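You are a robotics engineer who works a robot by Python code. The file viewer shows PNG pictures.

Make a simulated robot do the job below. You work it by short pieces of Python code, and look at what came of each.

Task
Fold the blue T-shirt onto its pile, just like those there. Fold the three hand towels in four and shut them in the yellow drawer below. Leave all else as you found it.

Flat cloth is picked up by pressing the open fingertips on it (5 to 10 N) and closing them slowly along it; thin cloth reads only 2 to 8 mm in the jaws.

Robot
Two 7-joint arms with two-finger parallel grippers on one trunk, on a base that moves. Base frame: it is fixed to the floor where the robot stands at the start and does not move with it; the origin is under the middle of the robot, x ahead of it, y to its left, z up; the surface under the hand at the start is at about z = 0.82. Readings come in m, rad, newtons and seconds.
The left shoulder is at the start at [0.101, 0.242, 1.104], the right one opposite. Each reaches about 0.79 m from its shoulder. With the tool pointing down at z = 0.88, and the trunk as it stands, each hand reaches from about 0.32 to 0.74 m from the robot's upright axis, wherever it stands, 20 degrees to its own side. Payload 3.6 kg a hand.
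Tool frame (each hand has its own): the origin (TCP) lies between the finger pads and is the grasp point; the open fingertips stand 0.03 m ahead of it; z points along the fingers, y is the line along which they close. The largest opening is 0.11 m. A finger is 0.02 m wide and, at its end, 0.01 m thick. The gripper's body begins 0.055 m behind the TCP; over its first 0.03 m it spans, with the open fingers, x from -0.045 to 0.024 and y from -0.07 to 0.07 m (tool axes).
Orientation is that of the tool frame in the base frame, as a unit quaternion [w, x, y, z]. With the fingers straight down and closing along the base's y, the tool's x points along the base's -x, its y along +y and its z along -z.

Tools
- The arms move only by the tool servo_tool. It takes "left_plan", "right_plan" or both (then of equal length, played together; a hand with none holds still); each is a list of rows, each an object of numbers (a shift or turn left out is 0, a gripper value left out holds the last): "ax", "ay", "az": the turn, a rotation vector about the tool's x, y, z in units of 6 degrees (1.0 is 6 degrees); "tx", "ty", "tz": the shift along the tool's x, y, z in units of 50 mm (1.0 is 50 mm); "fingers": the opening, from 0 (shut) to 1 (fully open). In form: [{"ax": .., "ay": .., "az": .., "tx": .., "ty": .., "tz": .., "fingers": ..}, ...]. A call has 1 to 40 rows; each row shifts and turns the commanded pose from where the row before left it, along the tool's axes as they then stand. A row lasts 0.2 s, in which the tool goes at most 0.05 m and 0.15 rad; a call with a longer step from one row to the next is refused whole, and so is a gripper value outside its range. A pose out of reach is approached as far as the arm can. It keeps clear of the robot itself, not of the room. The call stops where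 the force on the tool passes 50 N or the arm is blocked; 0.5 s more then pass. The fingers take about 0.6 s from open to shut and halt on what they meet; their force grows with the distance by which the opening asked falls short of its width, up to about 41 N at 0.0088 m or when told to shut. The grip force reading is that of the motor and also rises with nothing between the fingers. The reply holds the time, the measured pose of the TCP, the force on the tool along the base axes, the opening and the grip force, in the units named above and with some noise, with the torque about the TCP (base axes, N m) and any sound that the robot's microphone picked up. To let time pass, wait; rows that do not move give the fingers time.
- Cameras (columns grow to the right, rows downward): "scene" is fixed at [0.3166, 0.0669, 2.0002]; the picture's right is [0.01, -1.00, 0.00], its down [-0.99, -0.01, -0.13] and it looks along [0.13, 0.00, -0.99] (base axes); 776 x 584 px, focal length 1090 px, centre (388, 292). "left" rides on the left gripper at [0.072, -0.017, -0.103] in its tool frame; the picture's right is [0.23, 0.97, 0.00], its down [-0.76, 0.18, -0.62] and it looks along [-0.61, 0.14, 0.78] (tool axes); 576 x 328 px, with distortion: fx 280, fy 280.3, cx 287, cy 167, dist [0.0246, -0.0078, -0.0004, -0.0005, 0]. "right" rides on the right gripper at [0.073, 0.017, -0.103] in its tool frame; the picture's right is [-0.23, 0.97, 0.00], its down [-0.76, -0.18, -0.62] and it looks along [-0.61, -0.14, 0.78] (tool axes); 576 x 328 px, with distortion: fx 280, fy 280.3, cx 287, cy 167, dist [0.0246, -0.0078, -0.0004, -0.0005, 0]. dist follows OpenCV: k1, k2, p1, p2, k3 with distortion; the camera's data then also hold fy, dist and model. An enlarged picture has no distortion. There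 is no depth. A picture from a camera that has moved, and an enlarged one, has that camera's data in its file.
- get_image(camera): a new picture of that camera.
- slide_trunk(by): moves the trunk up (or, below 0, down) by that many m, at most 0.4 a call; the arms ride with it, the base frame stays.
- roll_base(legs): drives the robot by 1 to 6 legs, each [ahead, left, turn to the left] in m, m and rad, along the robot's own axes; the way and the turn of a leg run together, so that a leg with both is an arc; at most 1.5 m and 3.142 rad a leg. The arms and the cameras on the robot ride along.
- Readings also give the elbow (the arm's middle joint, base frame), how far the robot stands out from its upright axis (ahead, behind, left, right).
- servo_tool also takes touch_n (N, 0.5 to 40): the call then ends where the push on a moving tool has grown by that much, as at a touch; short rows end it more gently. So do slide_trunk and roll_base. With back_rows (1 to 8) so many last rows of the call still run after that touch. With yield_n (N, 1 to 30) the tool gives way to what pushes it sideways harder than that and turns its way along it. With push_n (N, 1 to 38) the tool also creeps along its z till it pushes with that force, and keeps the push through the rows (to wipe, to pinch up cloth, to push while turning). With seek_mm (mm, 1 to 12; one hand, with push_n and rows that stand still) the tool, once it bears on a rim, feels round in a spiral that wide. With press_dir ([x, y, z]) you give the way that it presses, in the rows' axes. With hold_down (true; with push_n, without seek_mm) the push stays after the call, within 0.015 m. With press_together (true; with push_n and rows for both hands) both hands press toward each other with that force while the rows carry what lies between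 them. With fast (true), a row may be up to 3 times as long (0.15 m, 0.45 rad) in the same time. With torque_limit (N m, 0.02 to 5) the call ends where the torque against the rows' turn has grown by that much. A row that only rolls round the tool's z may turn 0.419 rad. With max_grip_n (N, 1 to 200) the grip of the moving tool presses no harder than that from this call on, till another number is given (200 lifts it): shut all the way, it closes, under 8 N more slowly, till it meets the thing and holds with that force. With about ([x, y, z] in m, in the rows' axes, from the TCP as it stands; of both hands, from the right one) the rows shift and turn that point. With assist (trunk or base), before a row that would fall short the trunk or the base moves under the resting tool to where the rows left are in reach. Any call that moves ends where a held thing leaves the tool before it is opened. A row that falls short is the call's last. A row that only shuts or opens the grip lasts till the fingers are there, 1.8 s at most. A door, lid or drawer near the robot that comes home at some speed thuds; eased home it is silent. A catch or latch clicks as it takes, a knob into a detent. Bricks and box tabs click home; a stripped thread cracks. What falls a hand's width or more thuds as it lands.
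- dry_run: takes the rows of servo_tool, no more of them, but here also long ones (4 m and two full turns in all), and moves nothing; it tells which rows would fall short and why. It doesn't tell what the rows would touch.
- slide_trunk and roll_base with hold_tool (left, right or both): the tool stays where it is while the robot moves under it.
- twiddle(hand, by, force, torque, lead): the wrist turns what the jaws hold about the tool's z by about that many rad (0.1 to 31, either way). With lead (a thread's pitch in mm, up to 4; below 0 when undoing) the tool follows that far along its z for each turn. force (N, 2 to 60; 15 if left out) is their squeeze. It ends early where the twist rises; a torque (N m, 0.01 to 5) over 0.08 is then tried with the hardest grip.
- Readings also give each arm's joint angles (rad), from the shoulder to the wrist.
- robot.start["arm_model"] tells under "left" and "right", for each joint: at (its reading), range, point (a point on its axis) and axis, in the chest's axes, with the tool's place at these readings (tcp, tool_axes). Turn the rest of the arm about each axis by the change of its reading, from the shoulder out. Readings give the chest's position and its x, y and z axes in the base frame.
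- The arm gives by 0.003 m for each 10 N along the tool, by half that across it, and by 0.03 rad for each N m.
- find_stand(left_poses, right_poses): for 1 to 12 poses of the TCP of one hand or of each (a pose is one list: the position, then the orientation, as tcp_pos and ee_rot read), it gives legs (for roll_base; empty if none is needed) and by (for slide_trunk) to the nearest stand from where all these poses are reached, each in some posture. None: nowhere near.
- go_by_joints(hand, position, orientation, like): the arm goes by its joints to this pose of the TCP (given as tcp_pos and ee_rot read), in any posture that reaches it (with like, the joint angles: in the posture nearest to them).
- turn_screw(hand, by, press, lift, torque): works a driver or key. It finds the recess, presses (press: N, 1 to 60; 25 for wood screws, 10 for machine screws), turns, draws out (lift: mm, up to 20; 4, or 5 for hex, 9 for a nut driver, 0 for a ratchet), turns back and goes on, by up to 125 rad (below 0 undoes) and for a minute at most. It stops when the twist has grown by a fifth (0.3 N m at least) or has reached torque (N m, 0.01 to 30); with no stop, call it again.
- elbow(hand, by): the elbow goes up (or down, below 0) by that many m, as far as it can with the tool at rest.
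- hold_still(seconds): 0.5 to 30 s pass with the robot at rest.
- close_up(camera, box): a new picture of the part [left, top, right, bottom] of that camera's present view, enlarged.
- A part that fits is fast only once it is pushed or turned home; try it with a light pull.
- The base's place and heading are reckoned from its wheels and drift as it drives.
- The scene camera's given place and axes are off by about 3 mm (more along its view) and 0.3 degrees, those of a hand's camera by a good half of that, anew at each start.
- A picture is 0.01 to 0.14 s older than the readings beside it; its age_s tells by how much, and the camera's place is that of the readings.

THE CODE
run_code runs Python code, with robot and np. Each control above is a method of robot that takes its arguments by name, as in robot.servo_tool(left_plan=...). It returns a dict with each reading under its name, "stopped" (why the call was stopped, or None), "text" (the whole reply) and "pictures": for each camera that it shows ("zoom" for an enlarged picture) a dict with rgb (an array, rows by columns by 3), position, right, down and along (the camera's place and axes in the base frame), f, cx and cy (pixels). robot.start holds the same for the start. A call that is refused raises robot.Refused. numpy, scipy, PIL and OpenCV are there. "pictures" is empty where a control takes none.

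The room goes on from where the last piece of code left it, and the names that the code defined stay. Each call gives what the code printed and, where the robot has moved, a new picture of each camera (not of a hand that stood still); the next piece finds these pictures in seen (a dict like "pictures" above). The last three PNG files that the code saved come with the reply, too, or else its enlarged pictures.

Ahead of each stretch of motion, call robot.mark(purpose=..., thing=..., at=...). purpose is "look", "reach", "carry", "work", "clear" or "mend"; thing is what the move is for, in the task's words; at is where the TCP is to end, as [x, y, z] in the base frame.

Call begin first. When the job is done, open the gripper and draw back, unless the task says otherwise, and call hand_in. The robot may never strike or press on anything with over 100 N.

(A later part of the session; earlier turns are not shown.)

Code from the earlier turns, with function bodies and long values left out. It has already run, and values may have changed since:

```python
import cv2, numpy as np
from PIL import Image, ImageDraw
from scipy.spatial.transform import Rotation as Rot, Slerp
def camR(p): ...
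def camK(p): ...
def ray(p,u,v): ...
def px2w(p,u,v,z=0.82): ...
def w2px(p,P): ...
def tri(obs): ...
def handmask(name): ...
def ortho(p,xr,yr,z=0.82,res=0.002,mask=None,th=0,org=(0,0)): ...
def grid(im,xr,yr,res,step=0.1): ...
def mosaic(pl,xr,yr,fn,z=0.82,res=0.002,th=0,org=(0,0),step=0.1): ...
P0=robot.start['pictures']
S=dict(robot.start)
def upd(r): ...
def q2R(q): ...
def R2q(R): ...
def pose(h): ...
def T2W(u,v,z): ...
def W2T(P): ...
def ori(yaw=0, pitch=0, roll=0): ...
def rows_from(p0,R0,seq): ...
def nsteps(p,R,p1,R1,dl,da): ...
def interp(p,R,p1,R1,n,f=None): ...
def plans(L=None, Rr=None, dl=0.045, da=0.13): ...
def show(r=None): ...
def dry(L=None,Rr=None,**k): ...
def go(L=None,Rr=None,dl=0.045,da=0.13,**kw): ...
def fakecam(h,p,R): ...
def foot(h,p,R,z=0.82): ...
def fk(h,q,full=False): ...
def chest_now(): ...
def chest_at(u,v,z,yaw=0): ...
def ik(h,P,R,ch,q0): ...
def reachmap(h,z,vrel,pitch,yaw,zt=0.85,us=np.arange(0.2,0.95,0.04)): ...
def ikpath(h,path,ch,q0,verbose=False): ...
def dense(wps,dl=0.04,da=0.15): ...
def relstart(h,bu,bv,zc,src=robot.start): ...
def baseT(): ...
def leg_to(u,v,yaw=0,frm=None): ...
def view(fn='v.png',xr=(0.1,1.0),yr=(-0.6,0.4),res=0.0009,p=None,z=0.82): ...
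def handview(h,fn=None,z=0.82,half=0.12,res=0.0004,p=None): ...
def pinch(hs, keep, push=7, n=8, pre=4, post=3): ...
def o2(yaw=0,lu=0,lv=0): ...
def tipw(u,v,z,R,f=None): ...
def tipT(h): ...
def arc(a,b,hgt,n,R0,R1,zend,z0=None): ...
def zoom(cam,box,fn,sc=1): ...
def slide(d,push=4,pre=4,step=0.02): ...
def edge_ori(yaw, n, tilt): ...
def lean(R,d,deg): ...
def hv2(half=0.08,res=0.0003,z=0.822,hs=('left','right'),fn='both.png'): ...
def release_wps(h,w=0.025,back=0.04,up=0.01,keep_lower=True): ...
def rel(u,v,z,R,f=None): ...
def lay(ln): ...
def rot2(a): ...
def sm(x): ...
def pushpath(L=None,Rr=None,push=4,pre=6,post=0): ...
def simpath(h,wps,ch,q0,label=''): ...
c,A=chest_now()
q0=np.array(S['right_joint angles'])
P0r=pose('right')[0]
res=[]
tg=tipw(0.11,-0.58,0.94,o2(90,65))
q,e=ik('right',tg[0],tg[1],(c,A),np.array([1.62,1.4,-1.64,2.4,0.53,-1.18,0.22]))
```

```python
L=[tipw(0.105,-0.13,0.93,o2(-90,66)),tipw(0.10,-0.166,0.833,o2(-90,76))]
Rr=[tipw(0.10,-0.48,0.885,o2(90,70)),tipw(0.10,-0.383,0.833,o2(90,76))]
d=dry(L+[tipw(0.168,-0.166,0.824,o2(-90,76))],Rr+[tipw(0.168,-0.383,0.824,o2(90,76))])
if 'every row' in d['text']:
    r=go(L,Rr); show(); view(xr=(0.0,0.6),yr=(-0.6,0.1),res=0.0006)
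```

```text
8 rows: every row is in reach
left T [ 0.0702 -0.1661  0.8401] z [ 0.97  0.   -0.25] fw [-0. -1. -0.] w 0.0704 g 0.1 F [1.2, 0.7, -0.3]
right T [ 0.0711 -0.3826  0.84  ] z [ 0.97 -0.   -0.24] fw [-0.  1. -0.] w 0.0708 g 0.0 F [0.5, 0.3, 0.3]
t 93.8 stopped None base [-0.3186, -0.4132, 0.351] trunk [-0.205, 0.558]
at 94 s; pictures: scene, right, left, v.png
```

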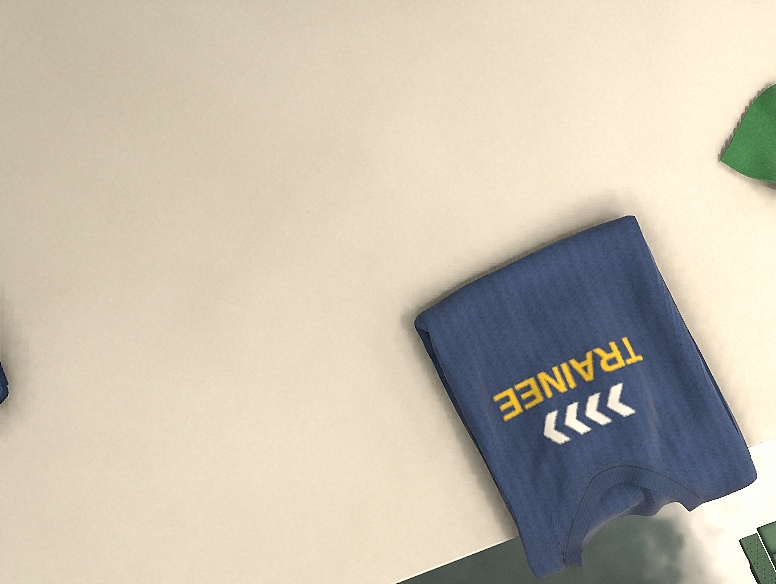

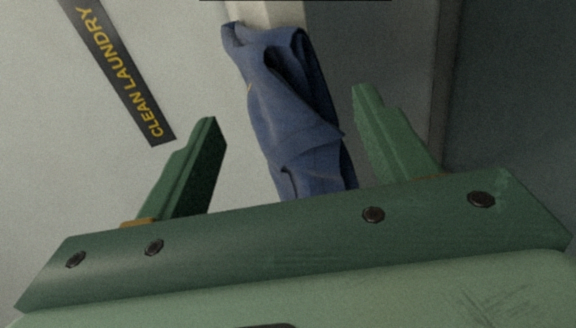

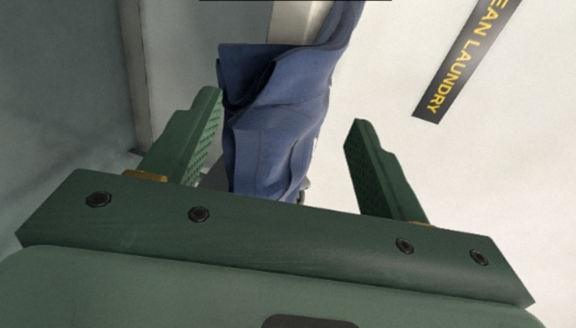

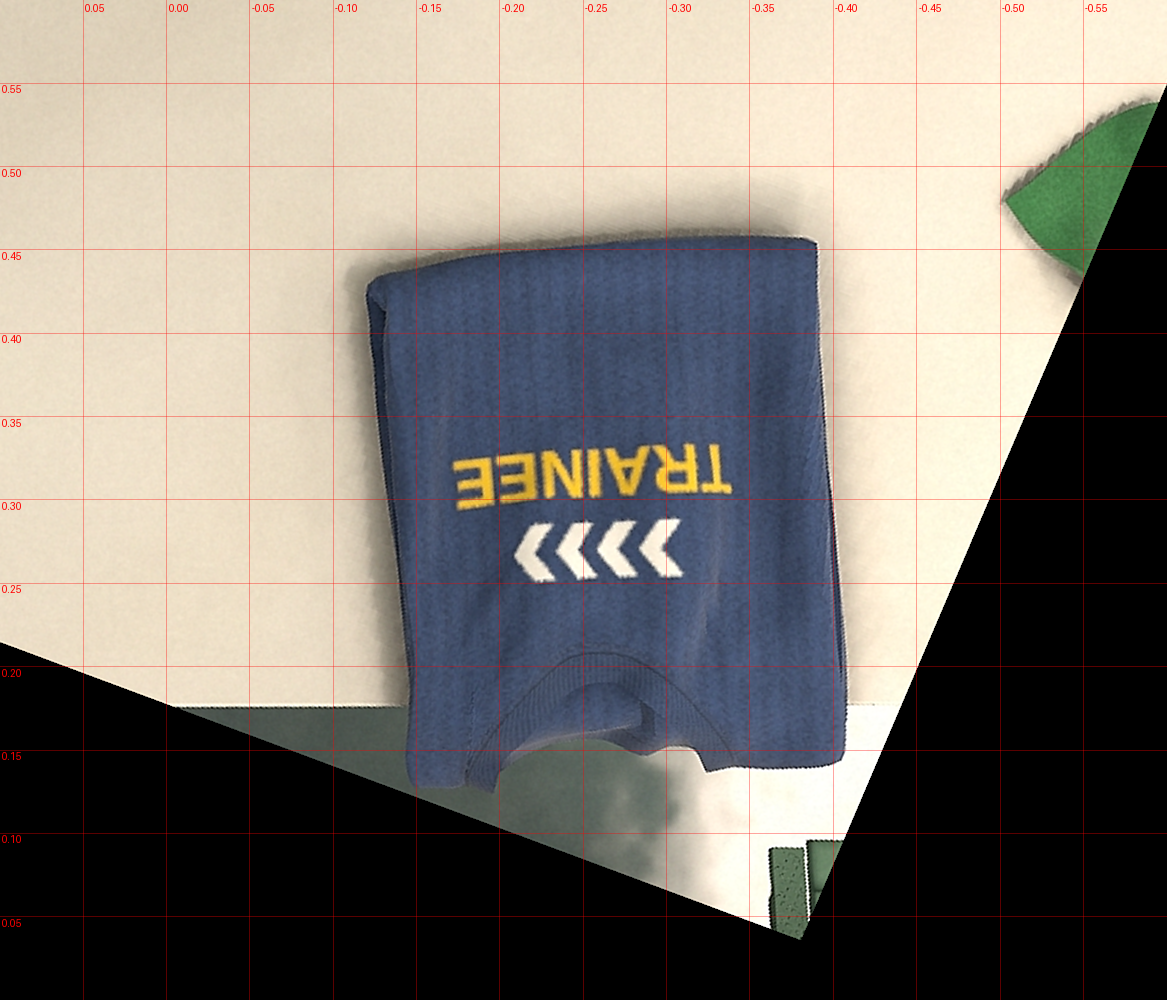

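```python
def px_on_v(p,u_,v_,vv):
    o=W2T(p['position']); d=W2T(ray(p,u_,v_)); return o+d*(vv-o[1])/d[1]
def px_on_u(p,u_,v_,uu):
    o=W2T(p['position']); d=W2T(ray(p,u_,v_)); return o+d*(uu-o[0])/d[0]
pl,pr=seen['left'],seen['right']
print('L hem corner',px_on_v(pl,218,44,-0.148),'shoulder',px_on_v(pl,276,59,-0.150))
print('L hem deeper',[px_on_v(pl,222,70,vv) for vv in(-0.16,-0.17)],px_on_v(pl,225,120,-0.19))
print('R hem corner',px_on_v(pr,304,29,-0.408),px_on_v(pr,322,70,-0.385),px_on_v(pr,345,135,-0.33))
print('table edge L',px_on_u(pl,312,2,0.18),px_on_u(pl,272,2,0.18),'R',px_on_u(pr,266,2,0.18),px_on_u(pr,303,2,0.18))
zoom('left',[170,0,390,180],'z1.png',1.6); zoom('right',[190,0,410,180],'z2.png',1.6)
```

```text
L hem corner [ 0.1283 -0.148   0.778 ] shoulder [ 0.1409 -0.15    0.8111]
L hem deeper [array([ 0.1225, -0.16  ,  0.7842]), array([ 0.146 , -0.17  ,  0.7744])] [ 0.1182 -0.19    0.7907]
R hem corner [ 0.163  -0.408   0.7991] [ 0.1444 -0.385   0.7967] [ 0.1437 -0.33    0.7865]
table edge L [ 0.18  -0.12   0.819] [ 0.18   -0.1269  0.7922] R [ 0.18   -0.4269  0.8171] [ 0.18   -0.4205  0.7923]
at 94 s; pictures: z1.png, z2.png
```

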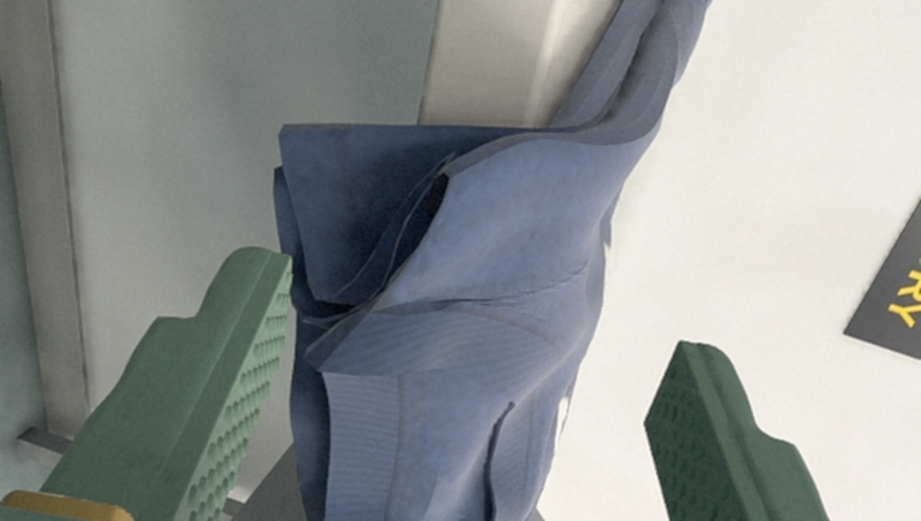

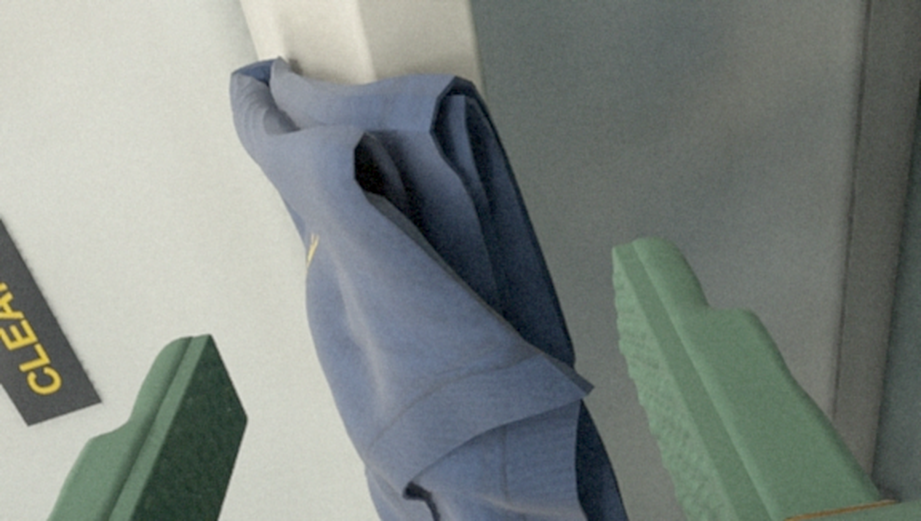

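```python
L=[tipw(0.104,-0.168,0.818,o2(-90,81),1.0),tipw(0.11,-0.168,0.812,o2(-90,86),1.0),tipw(0.168,-0.168,0.812,o2(-90,86),1.0)]
Rr=[tipw(0.104,-0.385,0.822,o2(90,81),1.0),tipw(0.11,-0.385,0.818,o2(90,86),1.0),tipw(0.170,-0.385,0.818,o2(90,86),1.0)]
d=dry(L,Rr,dl=0.025)
if 'every row' in d['text']:
    r=go(L,Rr,dl=0.025); show(); view(xr=(0.0,0.4),yr=(-0.55,-0.05),res=0.0005,z=0.87)
    zoom('left',[130,0,430,200],'z1.png',1.6); zoom('right',[150,0,450,200],'z2.png',1.6)
```

```text
5 rows: every row is in reach
left T [ 0.1382 -0.1676  0.8141] z [ 1.    0.   -0.07] fw [ 0.   -1.    0.01] w 0.1099 g 0.1 F [1.4, 0.6, -0.5]
right T [ 0.1403 -0.3852  0.8199] z [ 1.   -0.   -0.07] fw [0. 1. 0.] w 0.1099 g 0.1 F [0.2, 0.4, 0.2]
t 95.9 stopped None base [-0.3186, -0.4133, 0.351] trunk [-0.205, 0.558]
at 96 s; pictures: scene, right, left, v.png, z1.png, z2.png
```

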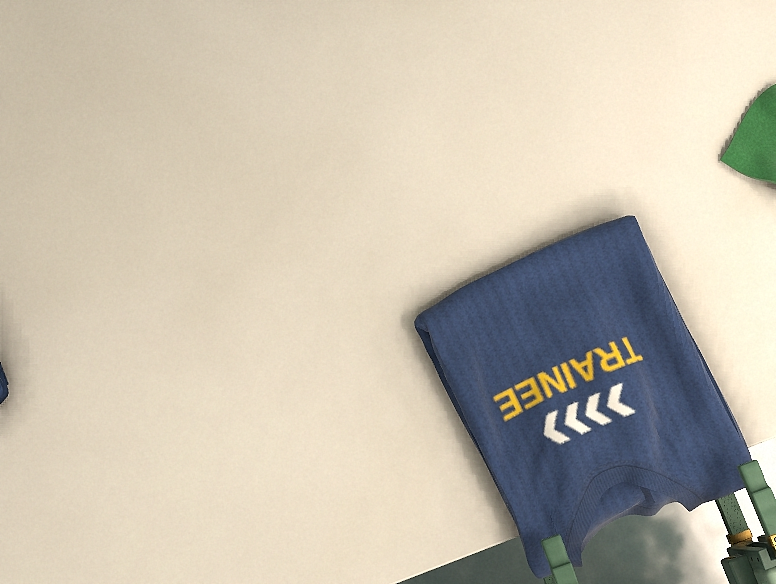

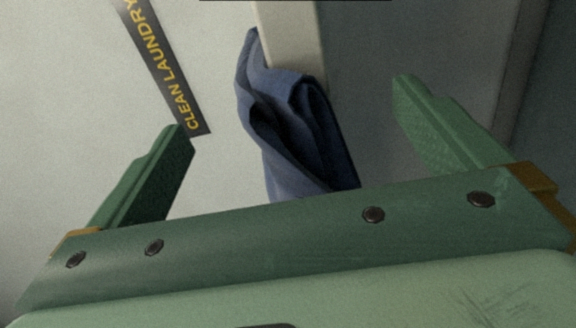

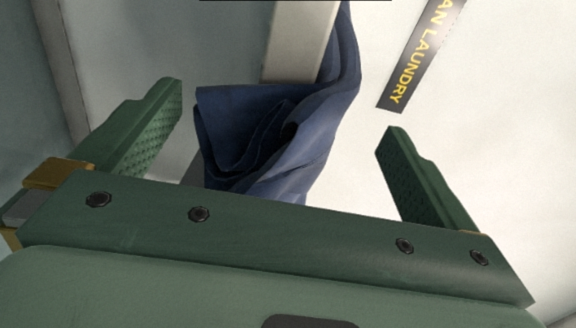

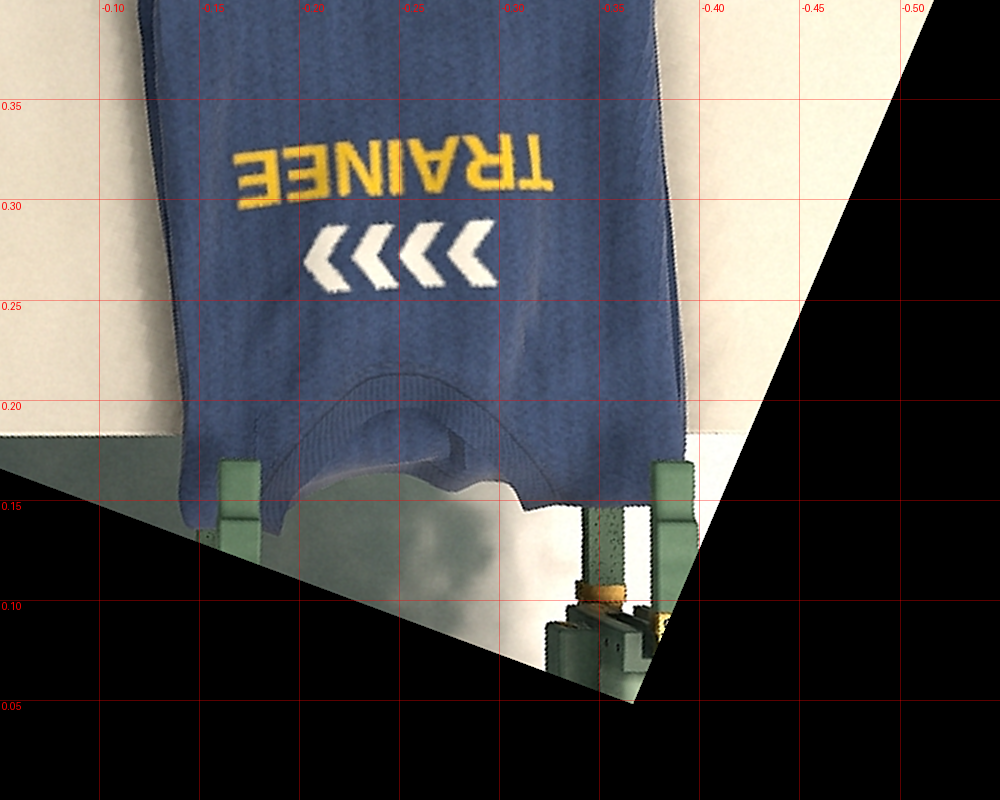

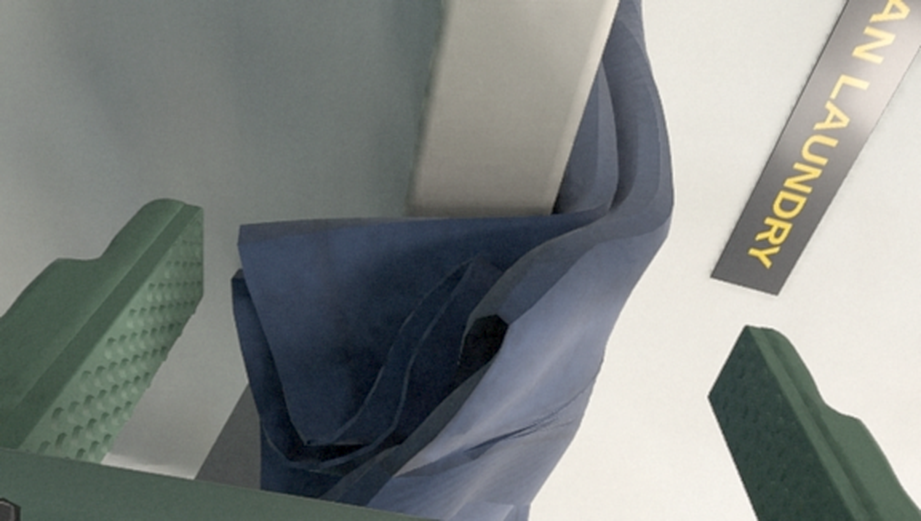

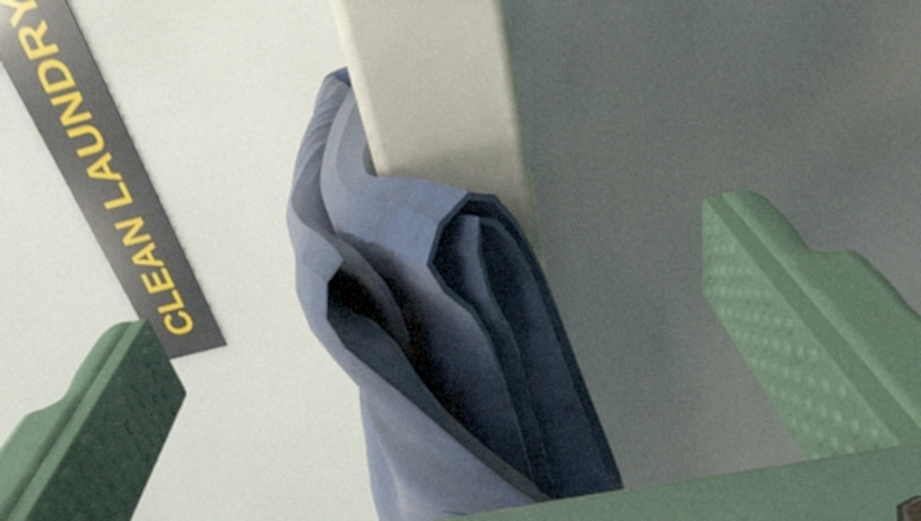

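```python
pr=seen['right']; pl=seen['left']
for uv in[(326,88),(338,120),(350,155),(359,186)]: print('R',uv,px_on_v(pr,*uv,-0.385).round(3))
for uv in[(193,105),(197,135),(203,160)]: print('L',uv,px_on_v(pl,*uv,-0.168).round(3))
n=6; L=[tipw(0.176,-0.167,0.812,o2(-90,87),1.0)]; Rr=[tipw(0.179,-0.385,0.818,o2(90,87),1.0)]
for i in range(1,n+1):
    s=i/n; f=1.0-0.8*s
    L.append(tipw(0.176-0.003*s,-0.167,0.812+0.013*s,o2(-90,87),f)); Rr.append(tipw(0.179-0.003*s,-0.385,0.818+0.007*s,o2(90,87),f))
d=dry(L,Rr)
```

```text
R (326, 88) [ 0.197 -0.385  0.792]
R (338, 120) [ 0.157 -0.385  0.793]
R (350, 155) [ 0.127 -0.385  0.794]
R (359, 186) [ 0.109 -0.385  0.796]
L (193, 105) [ 0.161 -0.168  0.764]
L (197, 135) [ 0.137 -0.168  0.773]
L (203, 160) [ 0.121 -0.168  0.781]
7 rows: every row is in reach
at 96 s; pictures: scene
```

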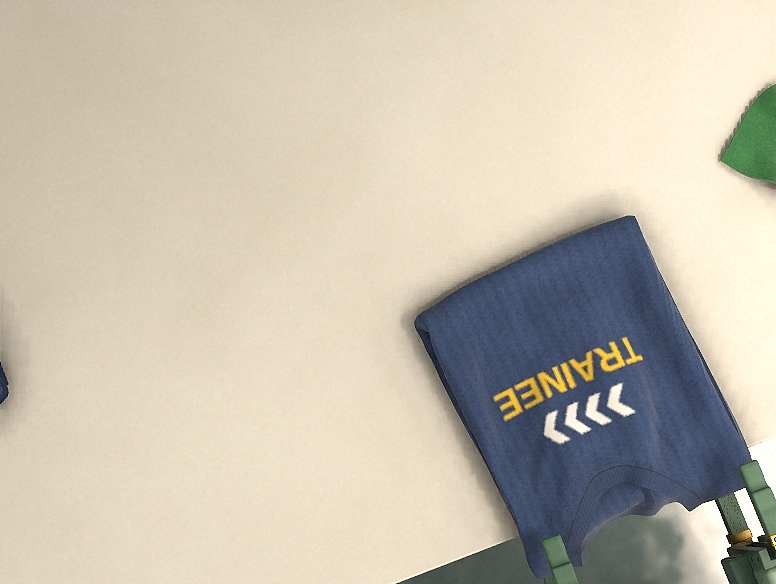

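```python
r=go(L,Rr); show()
ok=all(np.linalg.norm(S[h+'_ft_force'])<4 for h in('left','right'))
if ok:
    r=go([tipw(0.173,-0.167,0.828,o2(-90,87),0.0)]*4,[tipw(0.176,-0.385,0.828,o2(90,87),0.0)]*4); show()
zoom('left',[170,0,410,180],'z1.png',1.6); zoom('right',[170,0,410,180],'z2.png',1.6)
```

```text
left T [ 0.143  -0.167   0.8269] z [ 1.    0.   -0.05] fw [ 0. -1. -0.] w 0.0214 g 0.8 F [1.6, 0.5, -0.5]
right T [ 0.1458 -0.3849  0.8263] z [ 1.   -0.   -0.05] fw [ 0.  1. -0.] w 0.0219 g 0.2 F [0.7, 0.9, 0.5]
t 97.6 stopped None base [-0.3186, -0.4133, 0.351] trunk [-0.205, 0.558]
left T [ 0.1432 -0.1671  0.8294] z [ 1.   -0.   -0.06] fw [-0.01 -1.   -0.01] w 0.0099 g 40.9 F [0.9, 0.4, -1.0]
right T [ 0.146  -0.3845  0.8301] z [ 1.   -0.   -0.05] fw [ 0.  1. -0.] w 0.008 g 23.4 F [0.4, 0.7, 0.5]
t 98.7 stopped None base [-0.3186, -0.4133, 0.351] trunk [-0.205, 0.558]
at 99 s; pictures: scene, right, left, z1.png, z2.png
```

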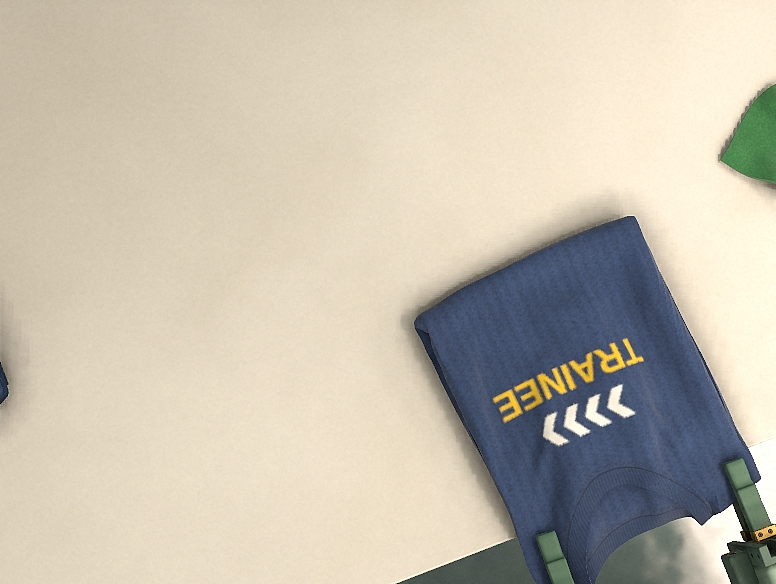

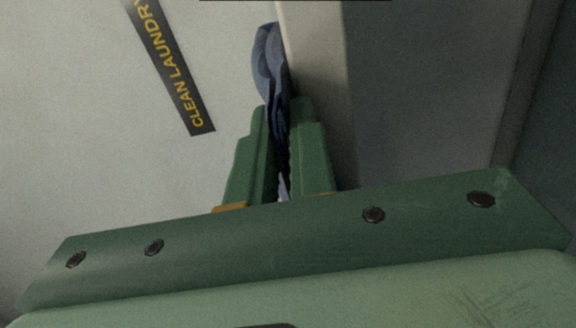

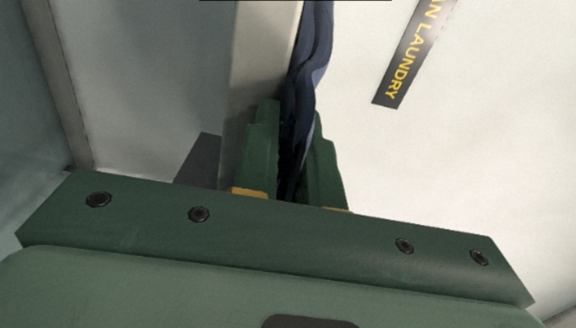

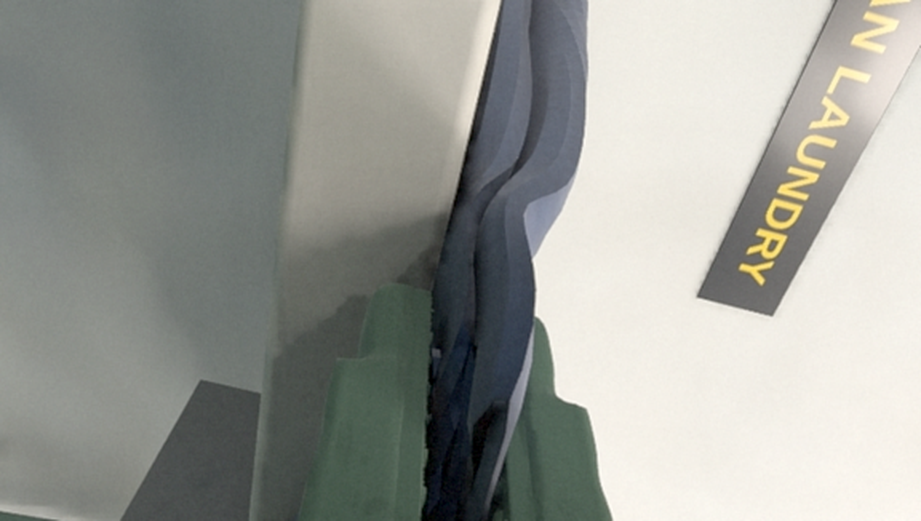

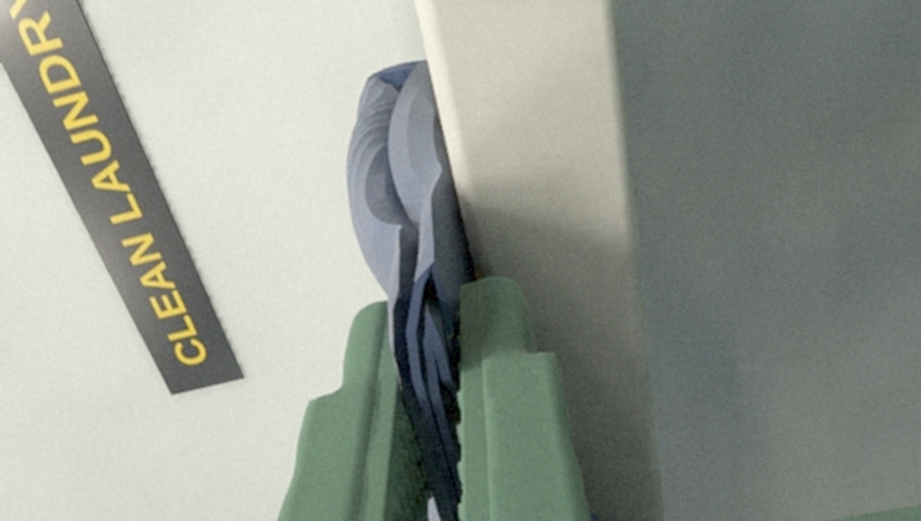

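```python
robot.mark(purpose='carry',thing='folded blue T-shirt, to its pile',at=list(T2W(0.50,0.555,0.90)))
pts=[(0.176,0.855,86),(0.20,0.92,82),(0.24,1.0,78),(0.285,1.09,75),(0.315,1.16,74),(0.325,1.215,74)]
L=[tipw(u,-0.167,z,o2(-90,ln),0) for u,z,ln in pts]; Rr=[tipw(u+0.003,-0.385,z,o2(90,ln),0) for u,z,ln in pts]
d=dry(L,Rr,dl=0.035)
if 'every row' in d['text']:
    r=go(L,Rr,dl=0.035); show()
```

```text
15 rows: every row is in reach
left T [ 0.2932 -0.1665  1.2241] z [ 0.96  0.   -0.27] fw [ 0. -1. -0.] w 0.0099 g 40.6 F [1.2, 0.3, -1.2]
right T [ 0.2978 -0.3858  1.2243] z [ 0.96  0.   -0.27] fw [-0.  1. -0.] w 0.008 g 23.0 F [0.6, 0.9, -0.5]
t 103.0 stopped None base [-0.3186, -0.4133, 0.351] trunk [-0.205, 0.558]
at 103 s; pictures: scene, right, left
```

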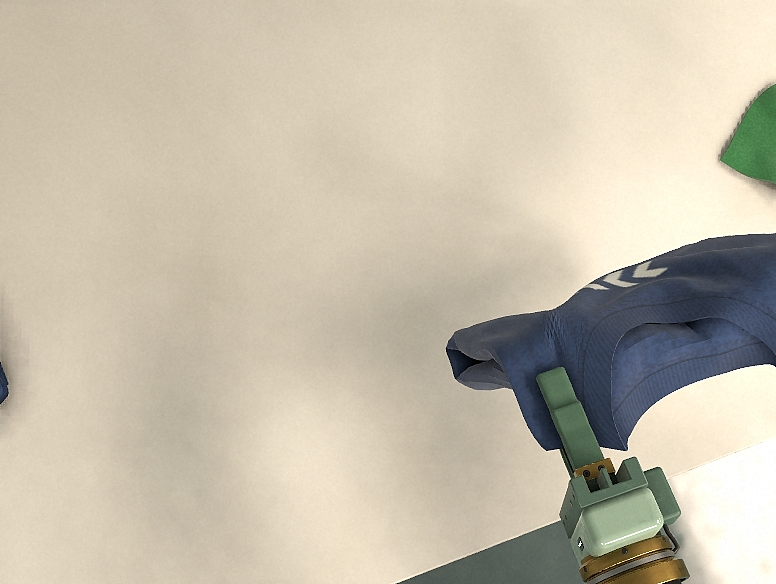

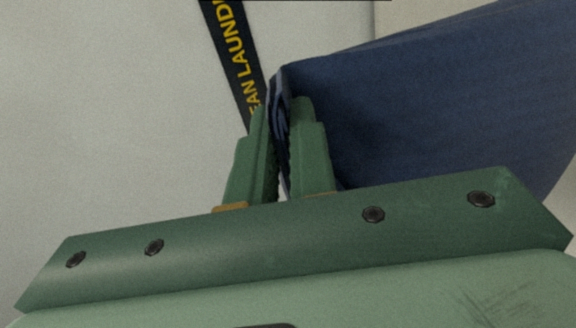

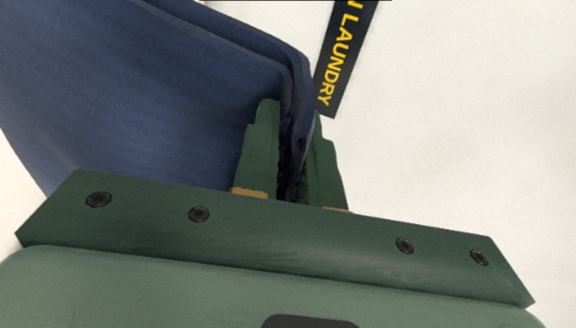

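```python
r=upd(robot.roll_base(legs=[leg_to(-0.078,0.425,0.4)])); show(); print(baseT(),tipT('left'),tipT('right'))
```

```text
left T [0.6445 0.5763 1.2247] z [ 0.96  0.05 -0.27] fw [ 0.05 -1.   -0.  ] w 0.0099 g 40.3 F [1.3, 0.7, -1.3]
right T [0.6593 0.3579 1.2237] z [ 0.96  0.05 -0.27] fw [-0.05  1.    0.  ] w 0.008 g 22.7 F [0.2, 0.9, -0.4]
t 110.8 stopped None base [-0.2337, 0.3738, 0.403] trunk [-0.206, 0.557]
[-0.0857  0.4324  2.2902] [0.6734 0.5778 1.2166] [0.6881 0.3593 1.2155]
at 111 s; pictures: scene, right, left
```

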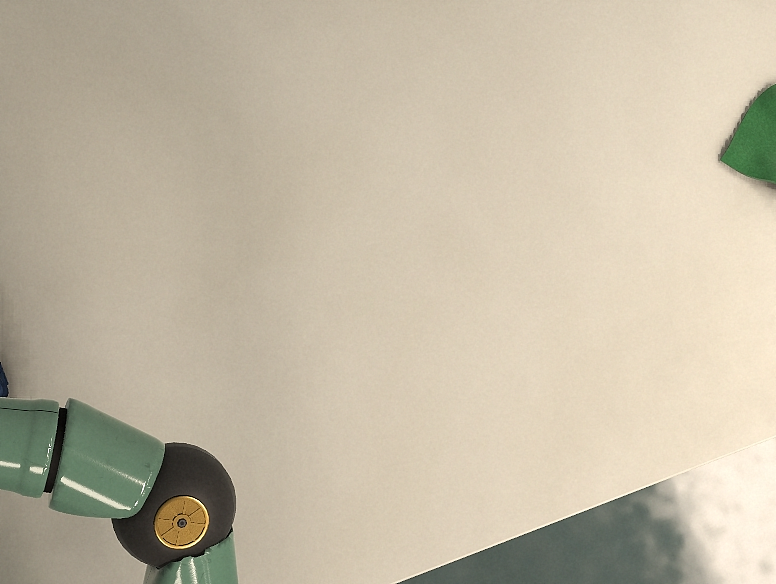

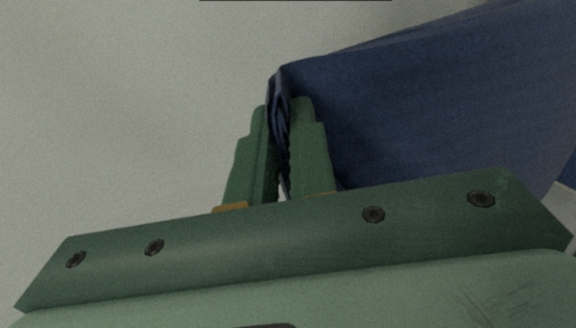

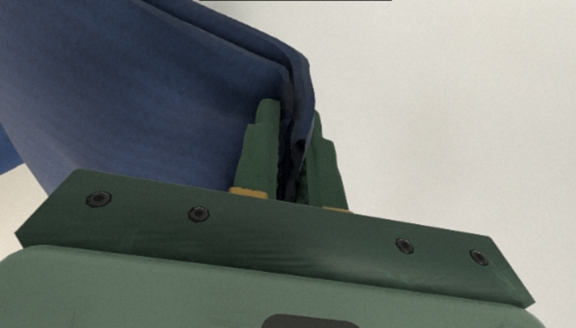

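```python
sc=seen['scene']; e=np.array(S['right_elbow']); print('elbow px',w2px(sc,e), W2T(e), W2T(px2w(sc,175,504,e[2])))
pl,pr=seen['left'],seen['right']
print('L',[W2T(px2w(pl,*uv,0.875)).round(3) for uv in[(0,172),(22,163)]])
print('R',[W2T(px2w(pr,*uv,0.875)).round(3) for uv in[(556,181),(575,191)]])
print('wall/table R',[W2T(px2w(pr,*uv,0.82)).round(3) for uv in[(500,2),(480,6)]])
zoom('left',[0,90,140,230],'z1.png',1.2); zoom('right',[456,110,576,250],'z2.png',1.2)
Z=zoom('scene',[0,300,280,584],'z3.png',1.2)
print(w2px(Z,e))
```

```text
elbow px (array(166.394), array(516.162)) [0.3242 0.1249 1.1718] [0.3304 0.116  1.1718]
L [array([0.736, 0.351, 0.875]), array([0.762, 0.349, 0.875])]
R [array([0.738, 0.619, 0.875]), array([0.715, 0.616, 0.875])]
wall/table R [array([0.94 , 0.444, 0.82 ]), array([0.975, 0.454, 0.82 ])]
(array(342.2229), array(444.4328))
at 111 s; pictures: z1.png, z2.png, z3.png
```

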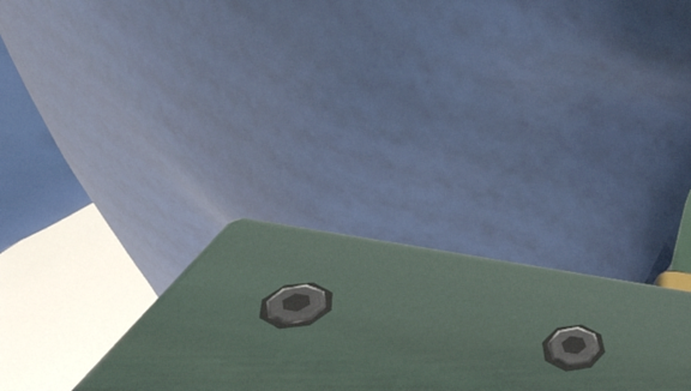

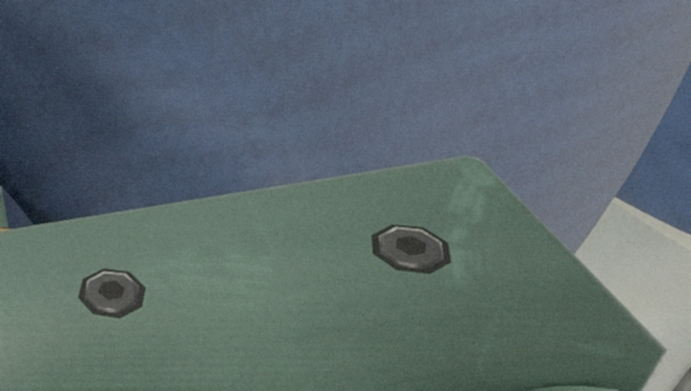

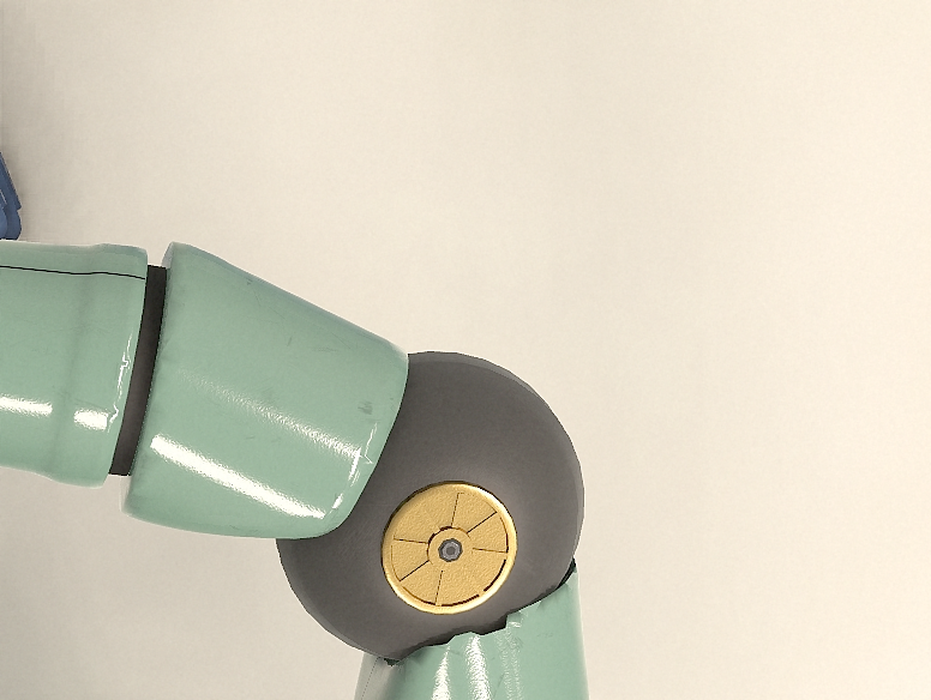

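```python
tl,tr=tipT('left'),tipT('right'); mid=(tl+tr)/2; half=(tl-tr)[:2]/2
def pair(u,z,ln,f=0):
    v=0.478+(u-0.681)*np.tan(np.radians(5.9))-0.002
    Rz=Rot.from_euler('z',np.radians(3.0))
    return tipw(u+half[0],v+half[1],z,Rz*o2(-90,ln),f),tipw(u-half[0],v-half[1],z,Rz*o2(90,ln),f)
path=[(0.735,1.205,79),(0.782,1.18,84),(0.777,1.147,84),(0.74,1.107,82),(0.69,1.057,80),(0.64,1.007,78),(0.59,0.958,75),(0.545,0.92,73),(0.514,0.899,72)]
W=[pair(*p) for p in path]; L=[w[0] for w in W]; Rr=[w[1] for w in W]
d=dry(L,Rr,dl=0.025)
```

```text
25 rows: every row is in reach
at 111 s; pictures: scene
```

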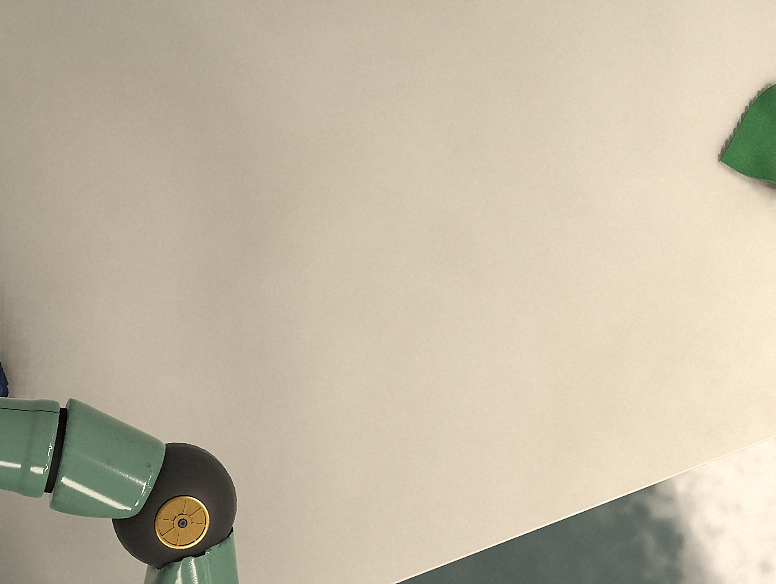

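```python
r=go(L[:7],Rr[:7],dl=0.025); show(); print(tipT('left'),tipT('right'))
for c_ in('left','right'):
    im=Image.fromarray((255*(seen[c_]['rgb']/255.)**0.7).astype(np.uint8)) if False else None
zoom('left',[0,0,400,228],'z1.png',1.8); zoom('right',[176,0,576,228],'z2.png',1.8)
```

```text
left T [0.5552 0.5745 0.9651] z [ 0.97  0.05 -0.25] fw [ 0.05 -1.   -0.  ] w 0.0099 g 40.4 F [1.4, 0.7, -1.0]
right T [0.5678 0.3561 0.966 ] z [ 0.97  0.05 -0.26] fw [-0.05  1.    0.  ] w 0.008 g 22.6 F [0.3, 0.6, 0.0]
t 116.5 stopped None base [-0.2337, 0.3737, 0.403] trunk [-0.206, 0.557]
[0.5842 0.576  0.9575] [0.5968 0.3576 0.9583]
at 117 s; pictures: scene, right, left, z1.png, z2.png
```

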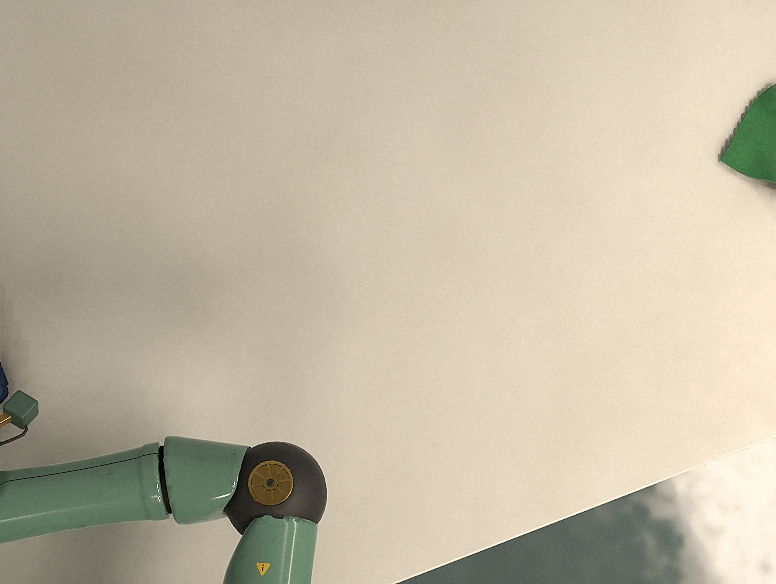

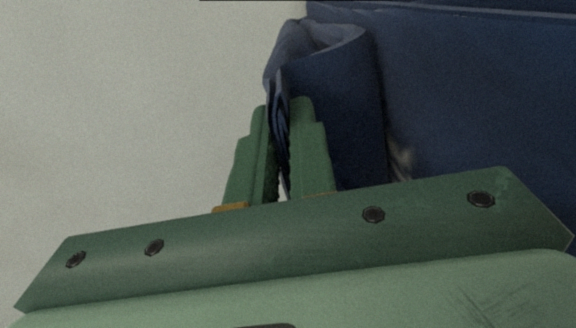

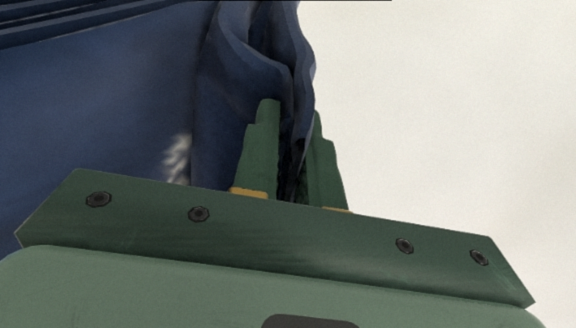

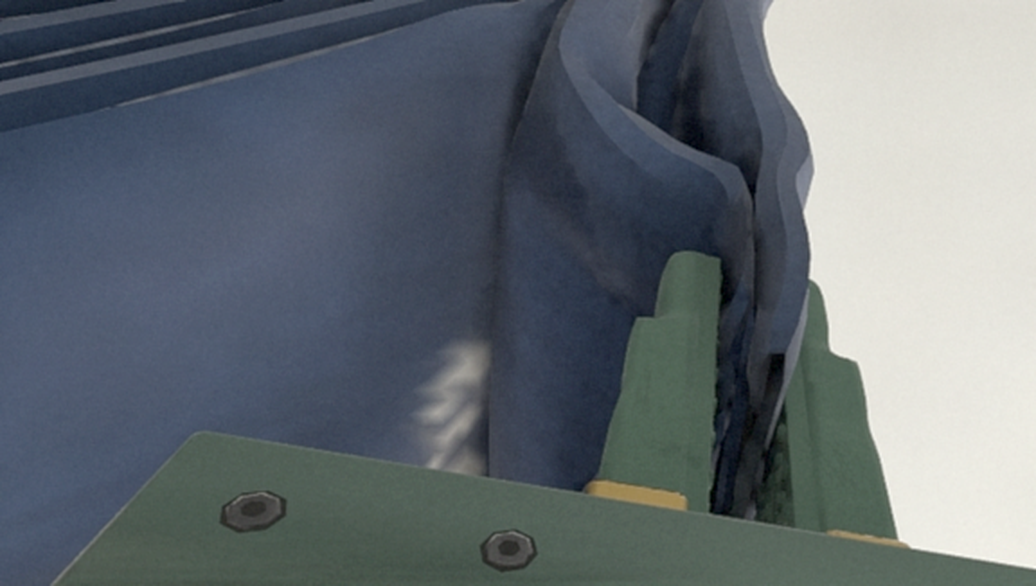

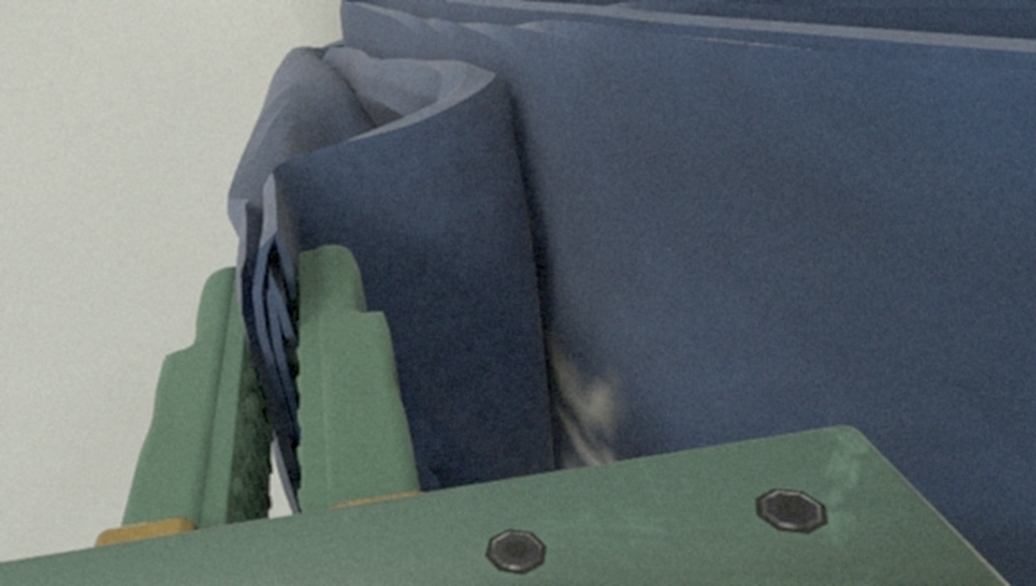

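```python
pl,pr,sc=seen['left'],seen['right'],seen['scene']
def hous(sc,pc,uv):
    for back in(0.012,):
        c=np.array(pc['position'])-np.array(pc['along'])*back
        print('odo',W2T(c),'scene-odo',W2T(px2w(sc,*uv,c[2]))-W2T(c))
hous(P0['scene'],P0['right'],(625,372)); hous(P0['scene'],P0['left'],(64,343)); hous(sc,pr,(20.5,409))
print('pile left edge',[W2T(px2w(pl,*uv,0.875)).round(3) for uv in[(0,51),(100,26),(190,2)]])
print('packet left',[W2T(px2w(pl,*uv,0.882)).round(3) for uv in[(216,18),(222,2)]])
print('pile right edge',[W2T(px2w(pr,*uv,0.875)).round(3) for uv in[(575,21),(450,13),(350,8),(309,15)]])
print('packet right',[W2T(px2w(pr,*uv,0.882)).round(3) for uv in[(367,29),(340,24),(305,17)]])
```

```text
odo [ 0.3051 -0.2484  1.1466] scene-odo [-0.0011  0.0064  0.    ]
odo [0.4867 0.1711 1.0899] scene-odo [0.0027 0.0055 0.    ]
odo [0.4581 0.2711 0.977 ] scene-odo [ 0.0077 -0.0091  0.    ]
pile left edge [array([0.516, 0.599, 0.875]), array([0.556, 0.603, 0.875]), array([0.627, 0.609, 0.875])]
packet left [array([0.65 , 0.6  , 0.882]), array([0.657, 0.61 , 0.882])]
pile right edge [array([0.535, 0.321, 0.875]), array([0.587, 0.327, 0.875]), array([0.695, 0.341, 0.875]), array([0.806, 0.365, 0.875])]
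packet right [array([0.654, 0.346, 0.882]), array([0.7  , 0.352, 0.882]), array([0.799, 0.364, 0.882])]
at 117 s; pictures: none, as the robot has not moved
```

```python
W=[pair(*p) for p in [(0.548,0.922,73),(0.518,0.900,72)]]
r=go([w[0] for w in W],[w[1] for w in W],dl=0.02); show(); print(tipT('left'),tipT('right'))
zoom('left',[100,0,460,205],'z1.png',1.6); zoom('right',[126,0,486,205],'z2.png',1.6)
```

```text
left T [0.4817 0.5667 0.9098] z [ 0.95  0.05 -0.31] fw [ 0.05 -1.    0.  ] w 0.0099 g 39.9 F [1.6, 0.8, -0.7]
right T [0.4979 0.349  0.9087] z [ 0.95  0.05 -0.31] fw [-0.06  1.    0.  ] w 0.008 g 22.4 F [0.6, 0.1, 0.4]
t 118.6 stopped None base [-0.2337, 0.3737, 0.403] trunk [-0.206, 0.557]
[0.5102 0.5681 0.9004] [0.5264 0.3507 0.8994]
at 119 s; pictures: scene, right, left, z1.png, z2.png
```

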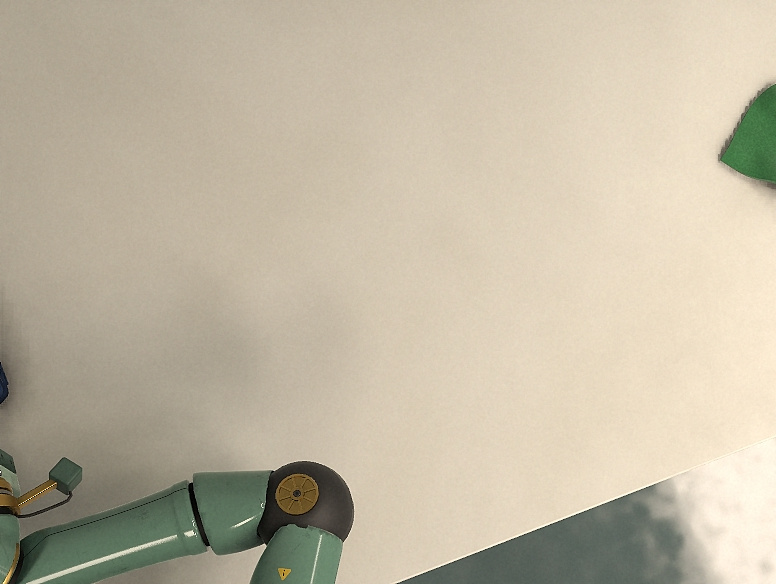

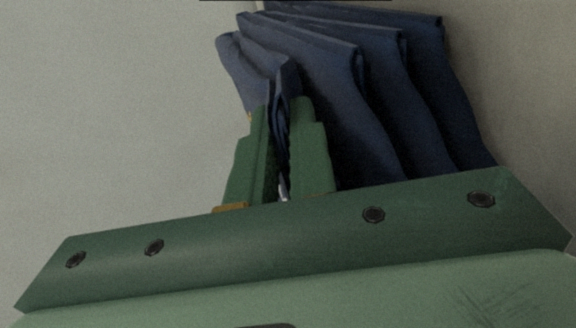

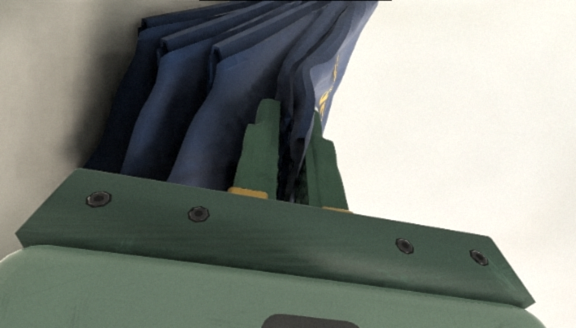

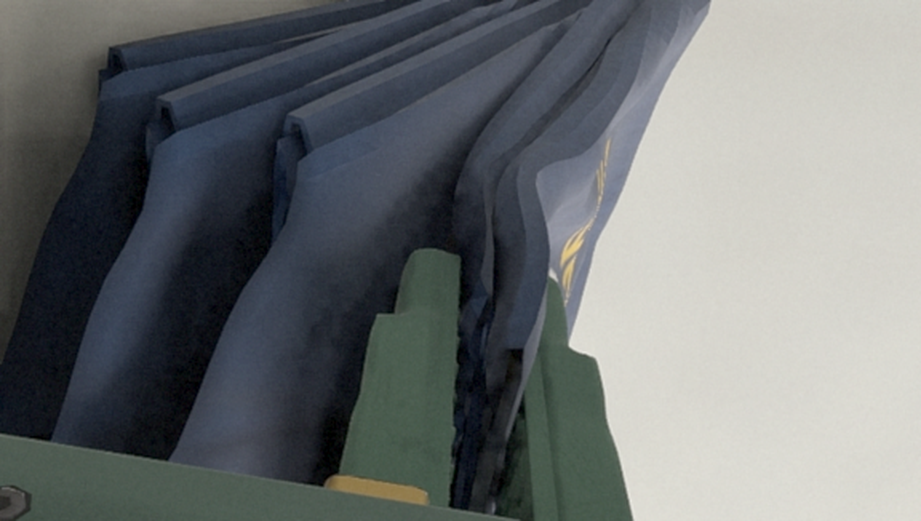

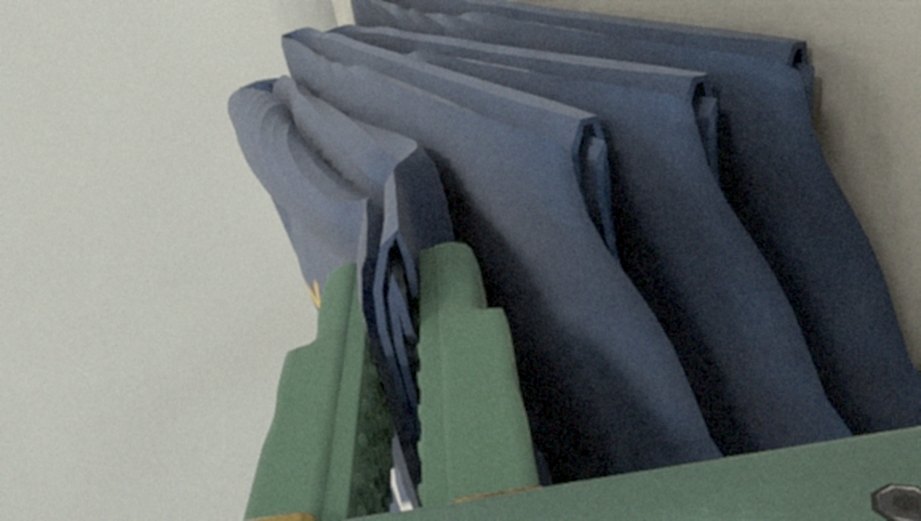

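```python
robot.mark(purpose='clear',thing='folded blue T-shirt',at=list(T2W(0.40,0.56,0.95)))
def out(h):
    P,R=pose(h); y=R.apply([0,1,0]); y=y if y[2]>0 else -y; dw=(0.04-S[h+'_width'])/2; f=0.04/0.11; bk=T2W(-1,-0.1,0); dn=np.array([0,0,-0.005])
    return [(P+dn+y*dw*0.3,R,f),(P+dn+y*dw*0.8,R,f),(P+dn+y*dw,R,f)]+[(P+dn+y*dw+bk*s+[0,0,max(0,s-0.05)*0.3],R,f) for s in(0.015,0.035,0.055,0.075,0.09)]
L,Rr=out('left'),out('right'); d=dry(L,Rr)
```

```text
8 rows: every row is in reach
at 119 s; pictures: scene
```

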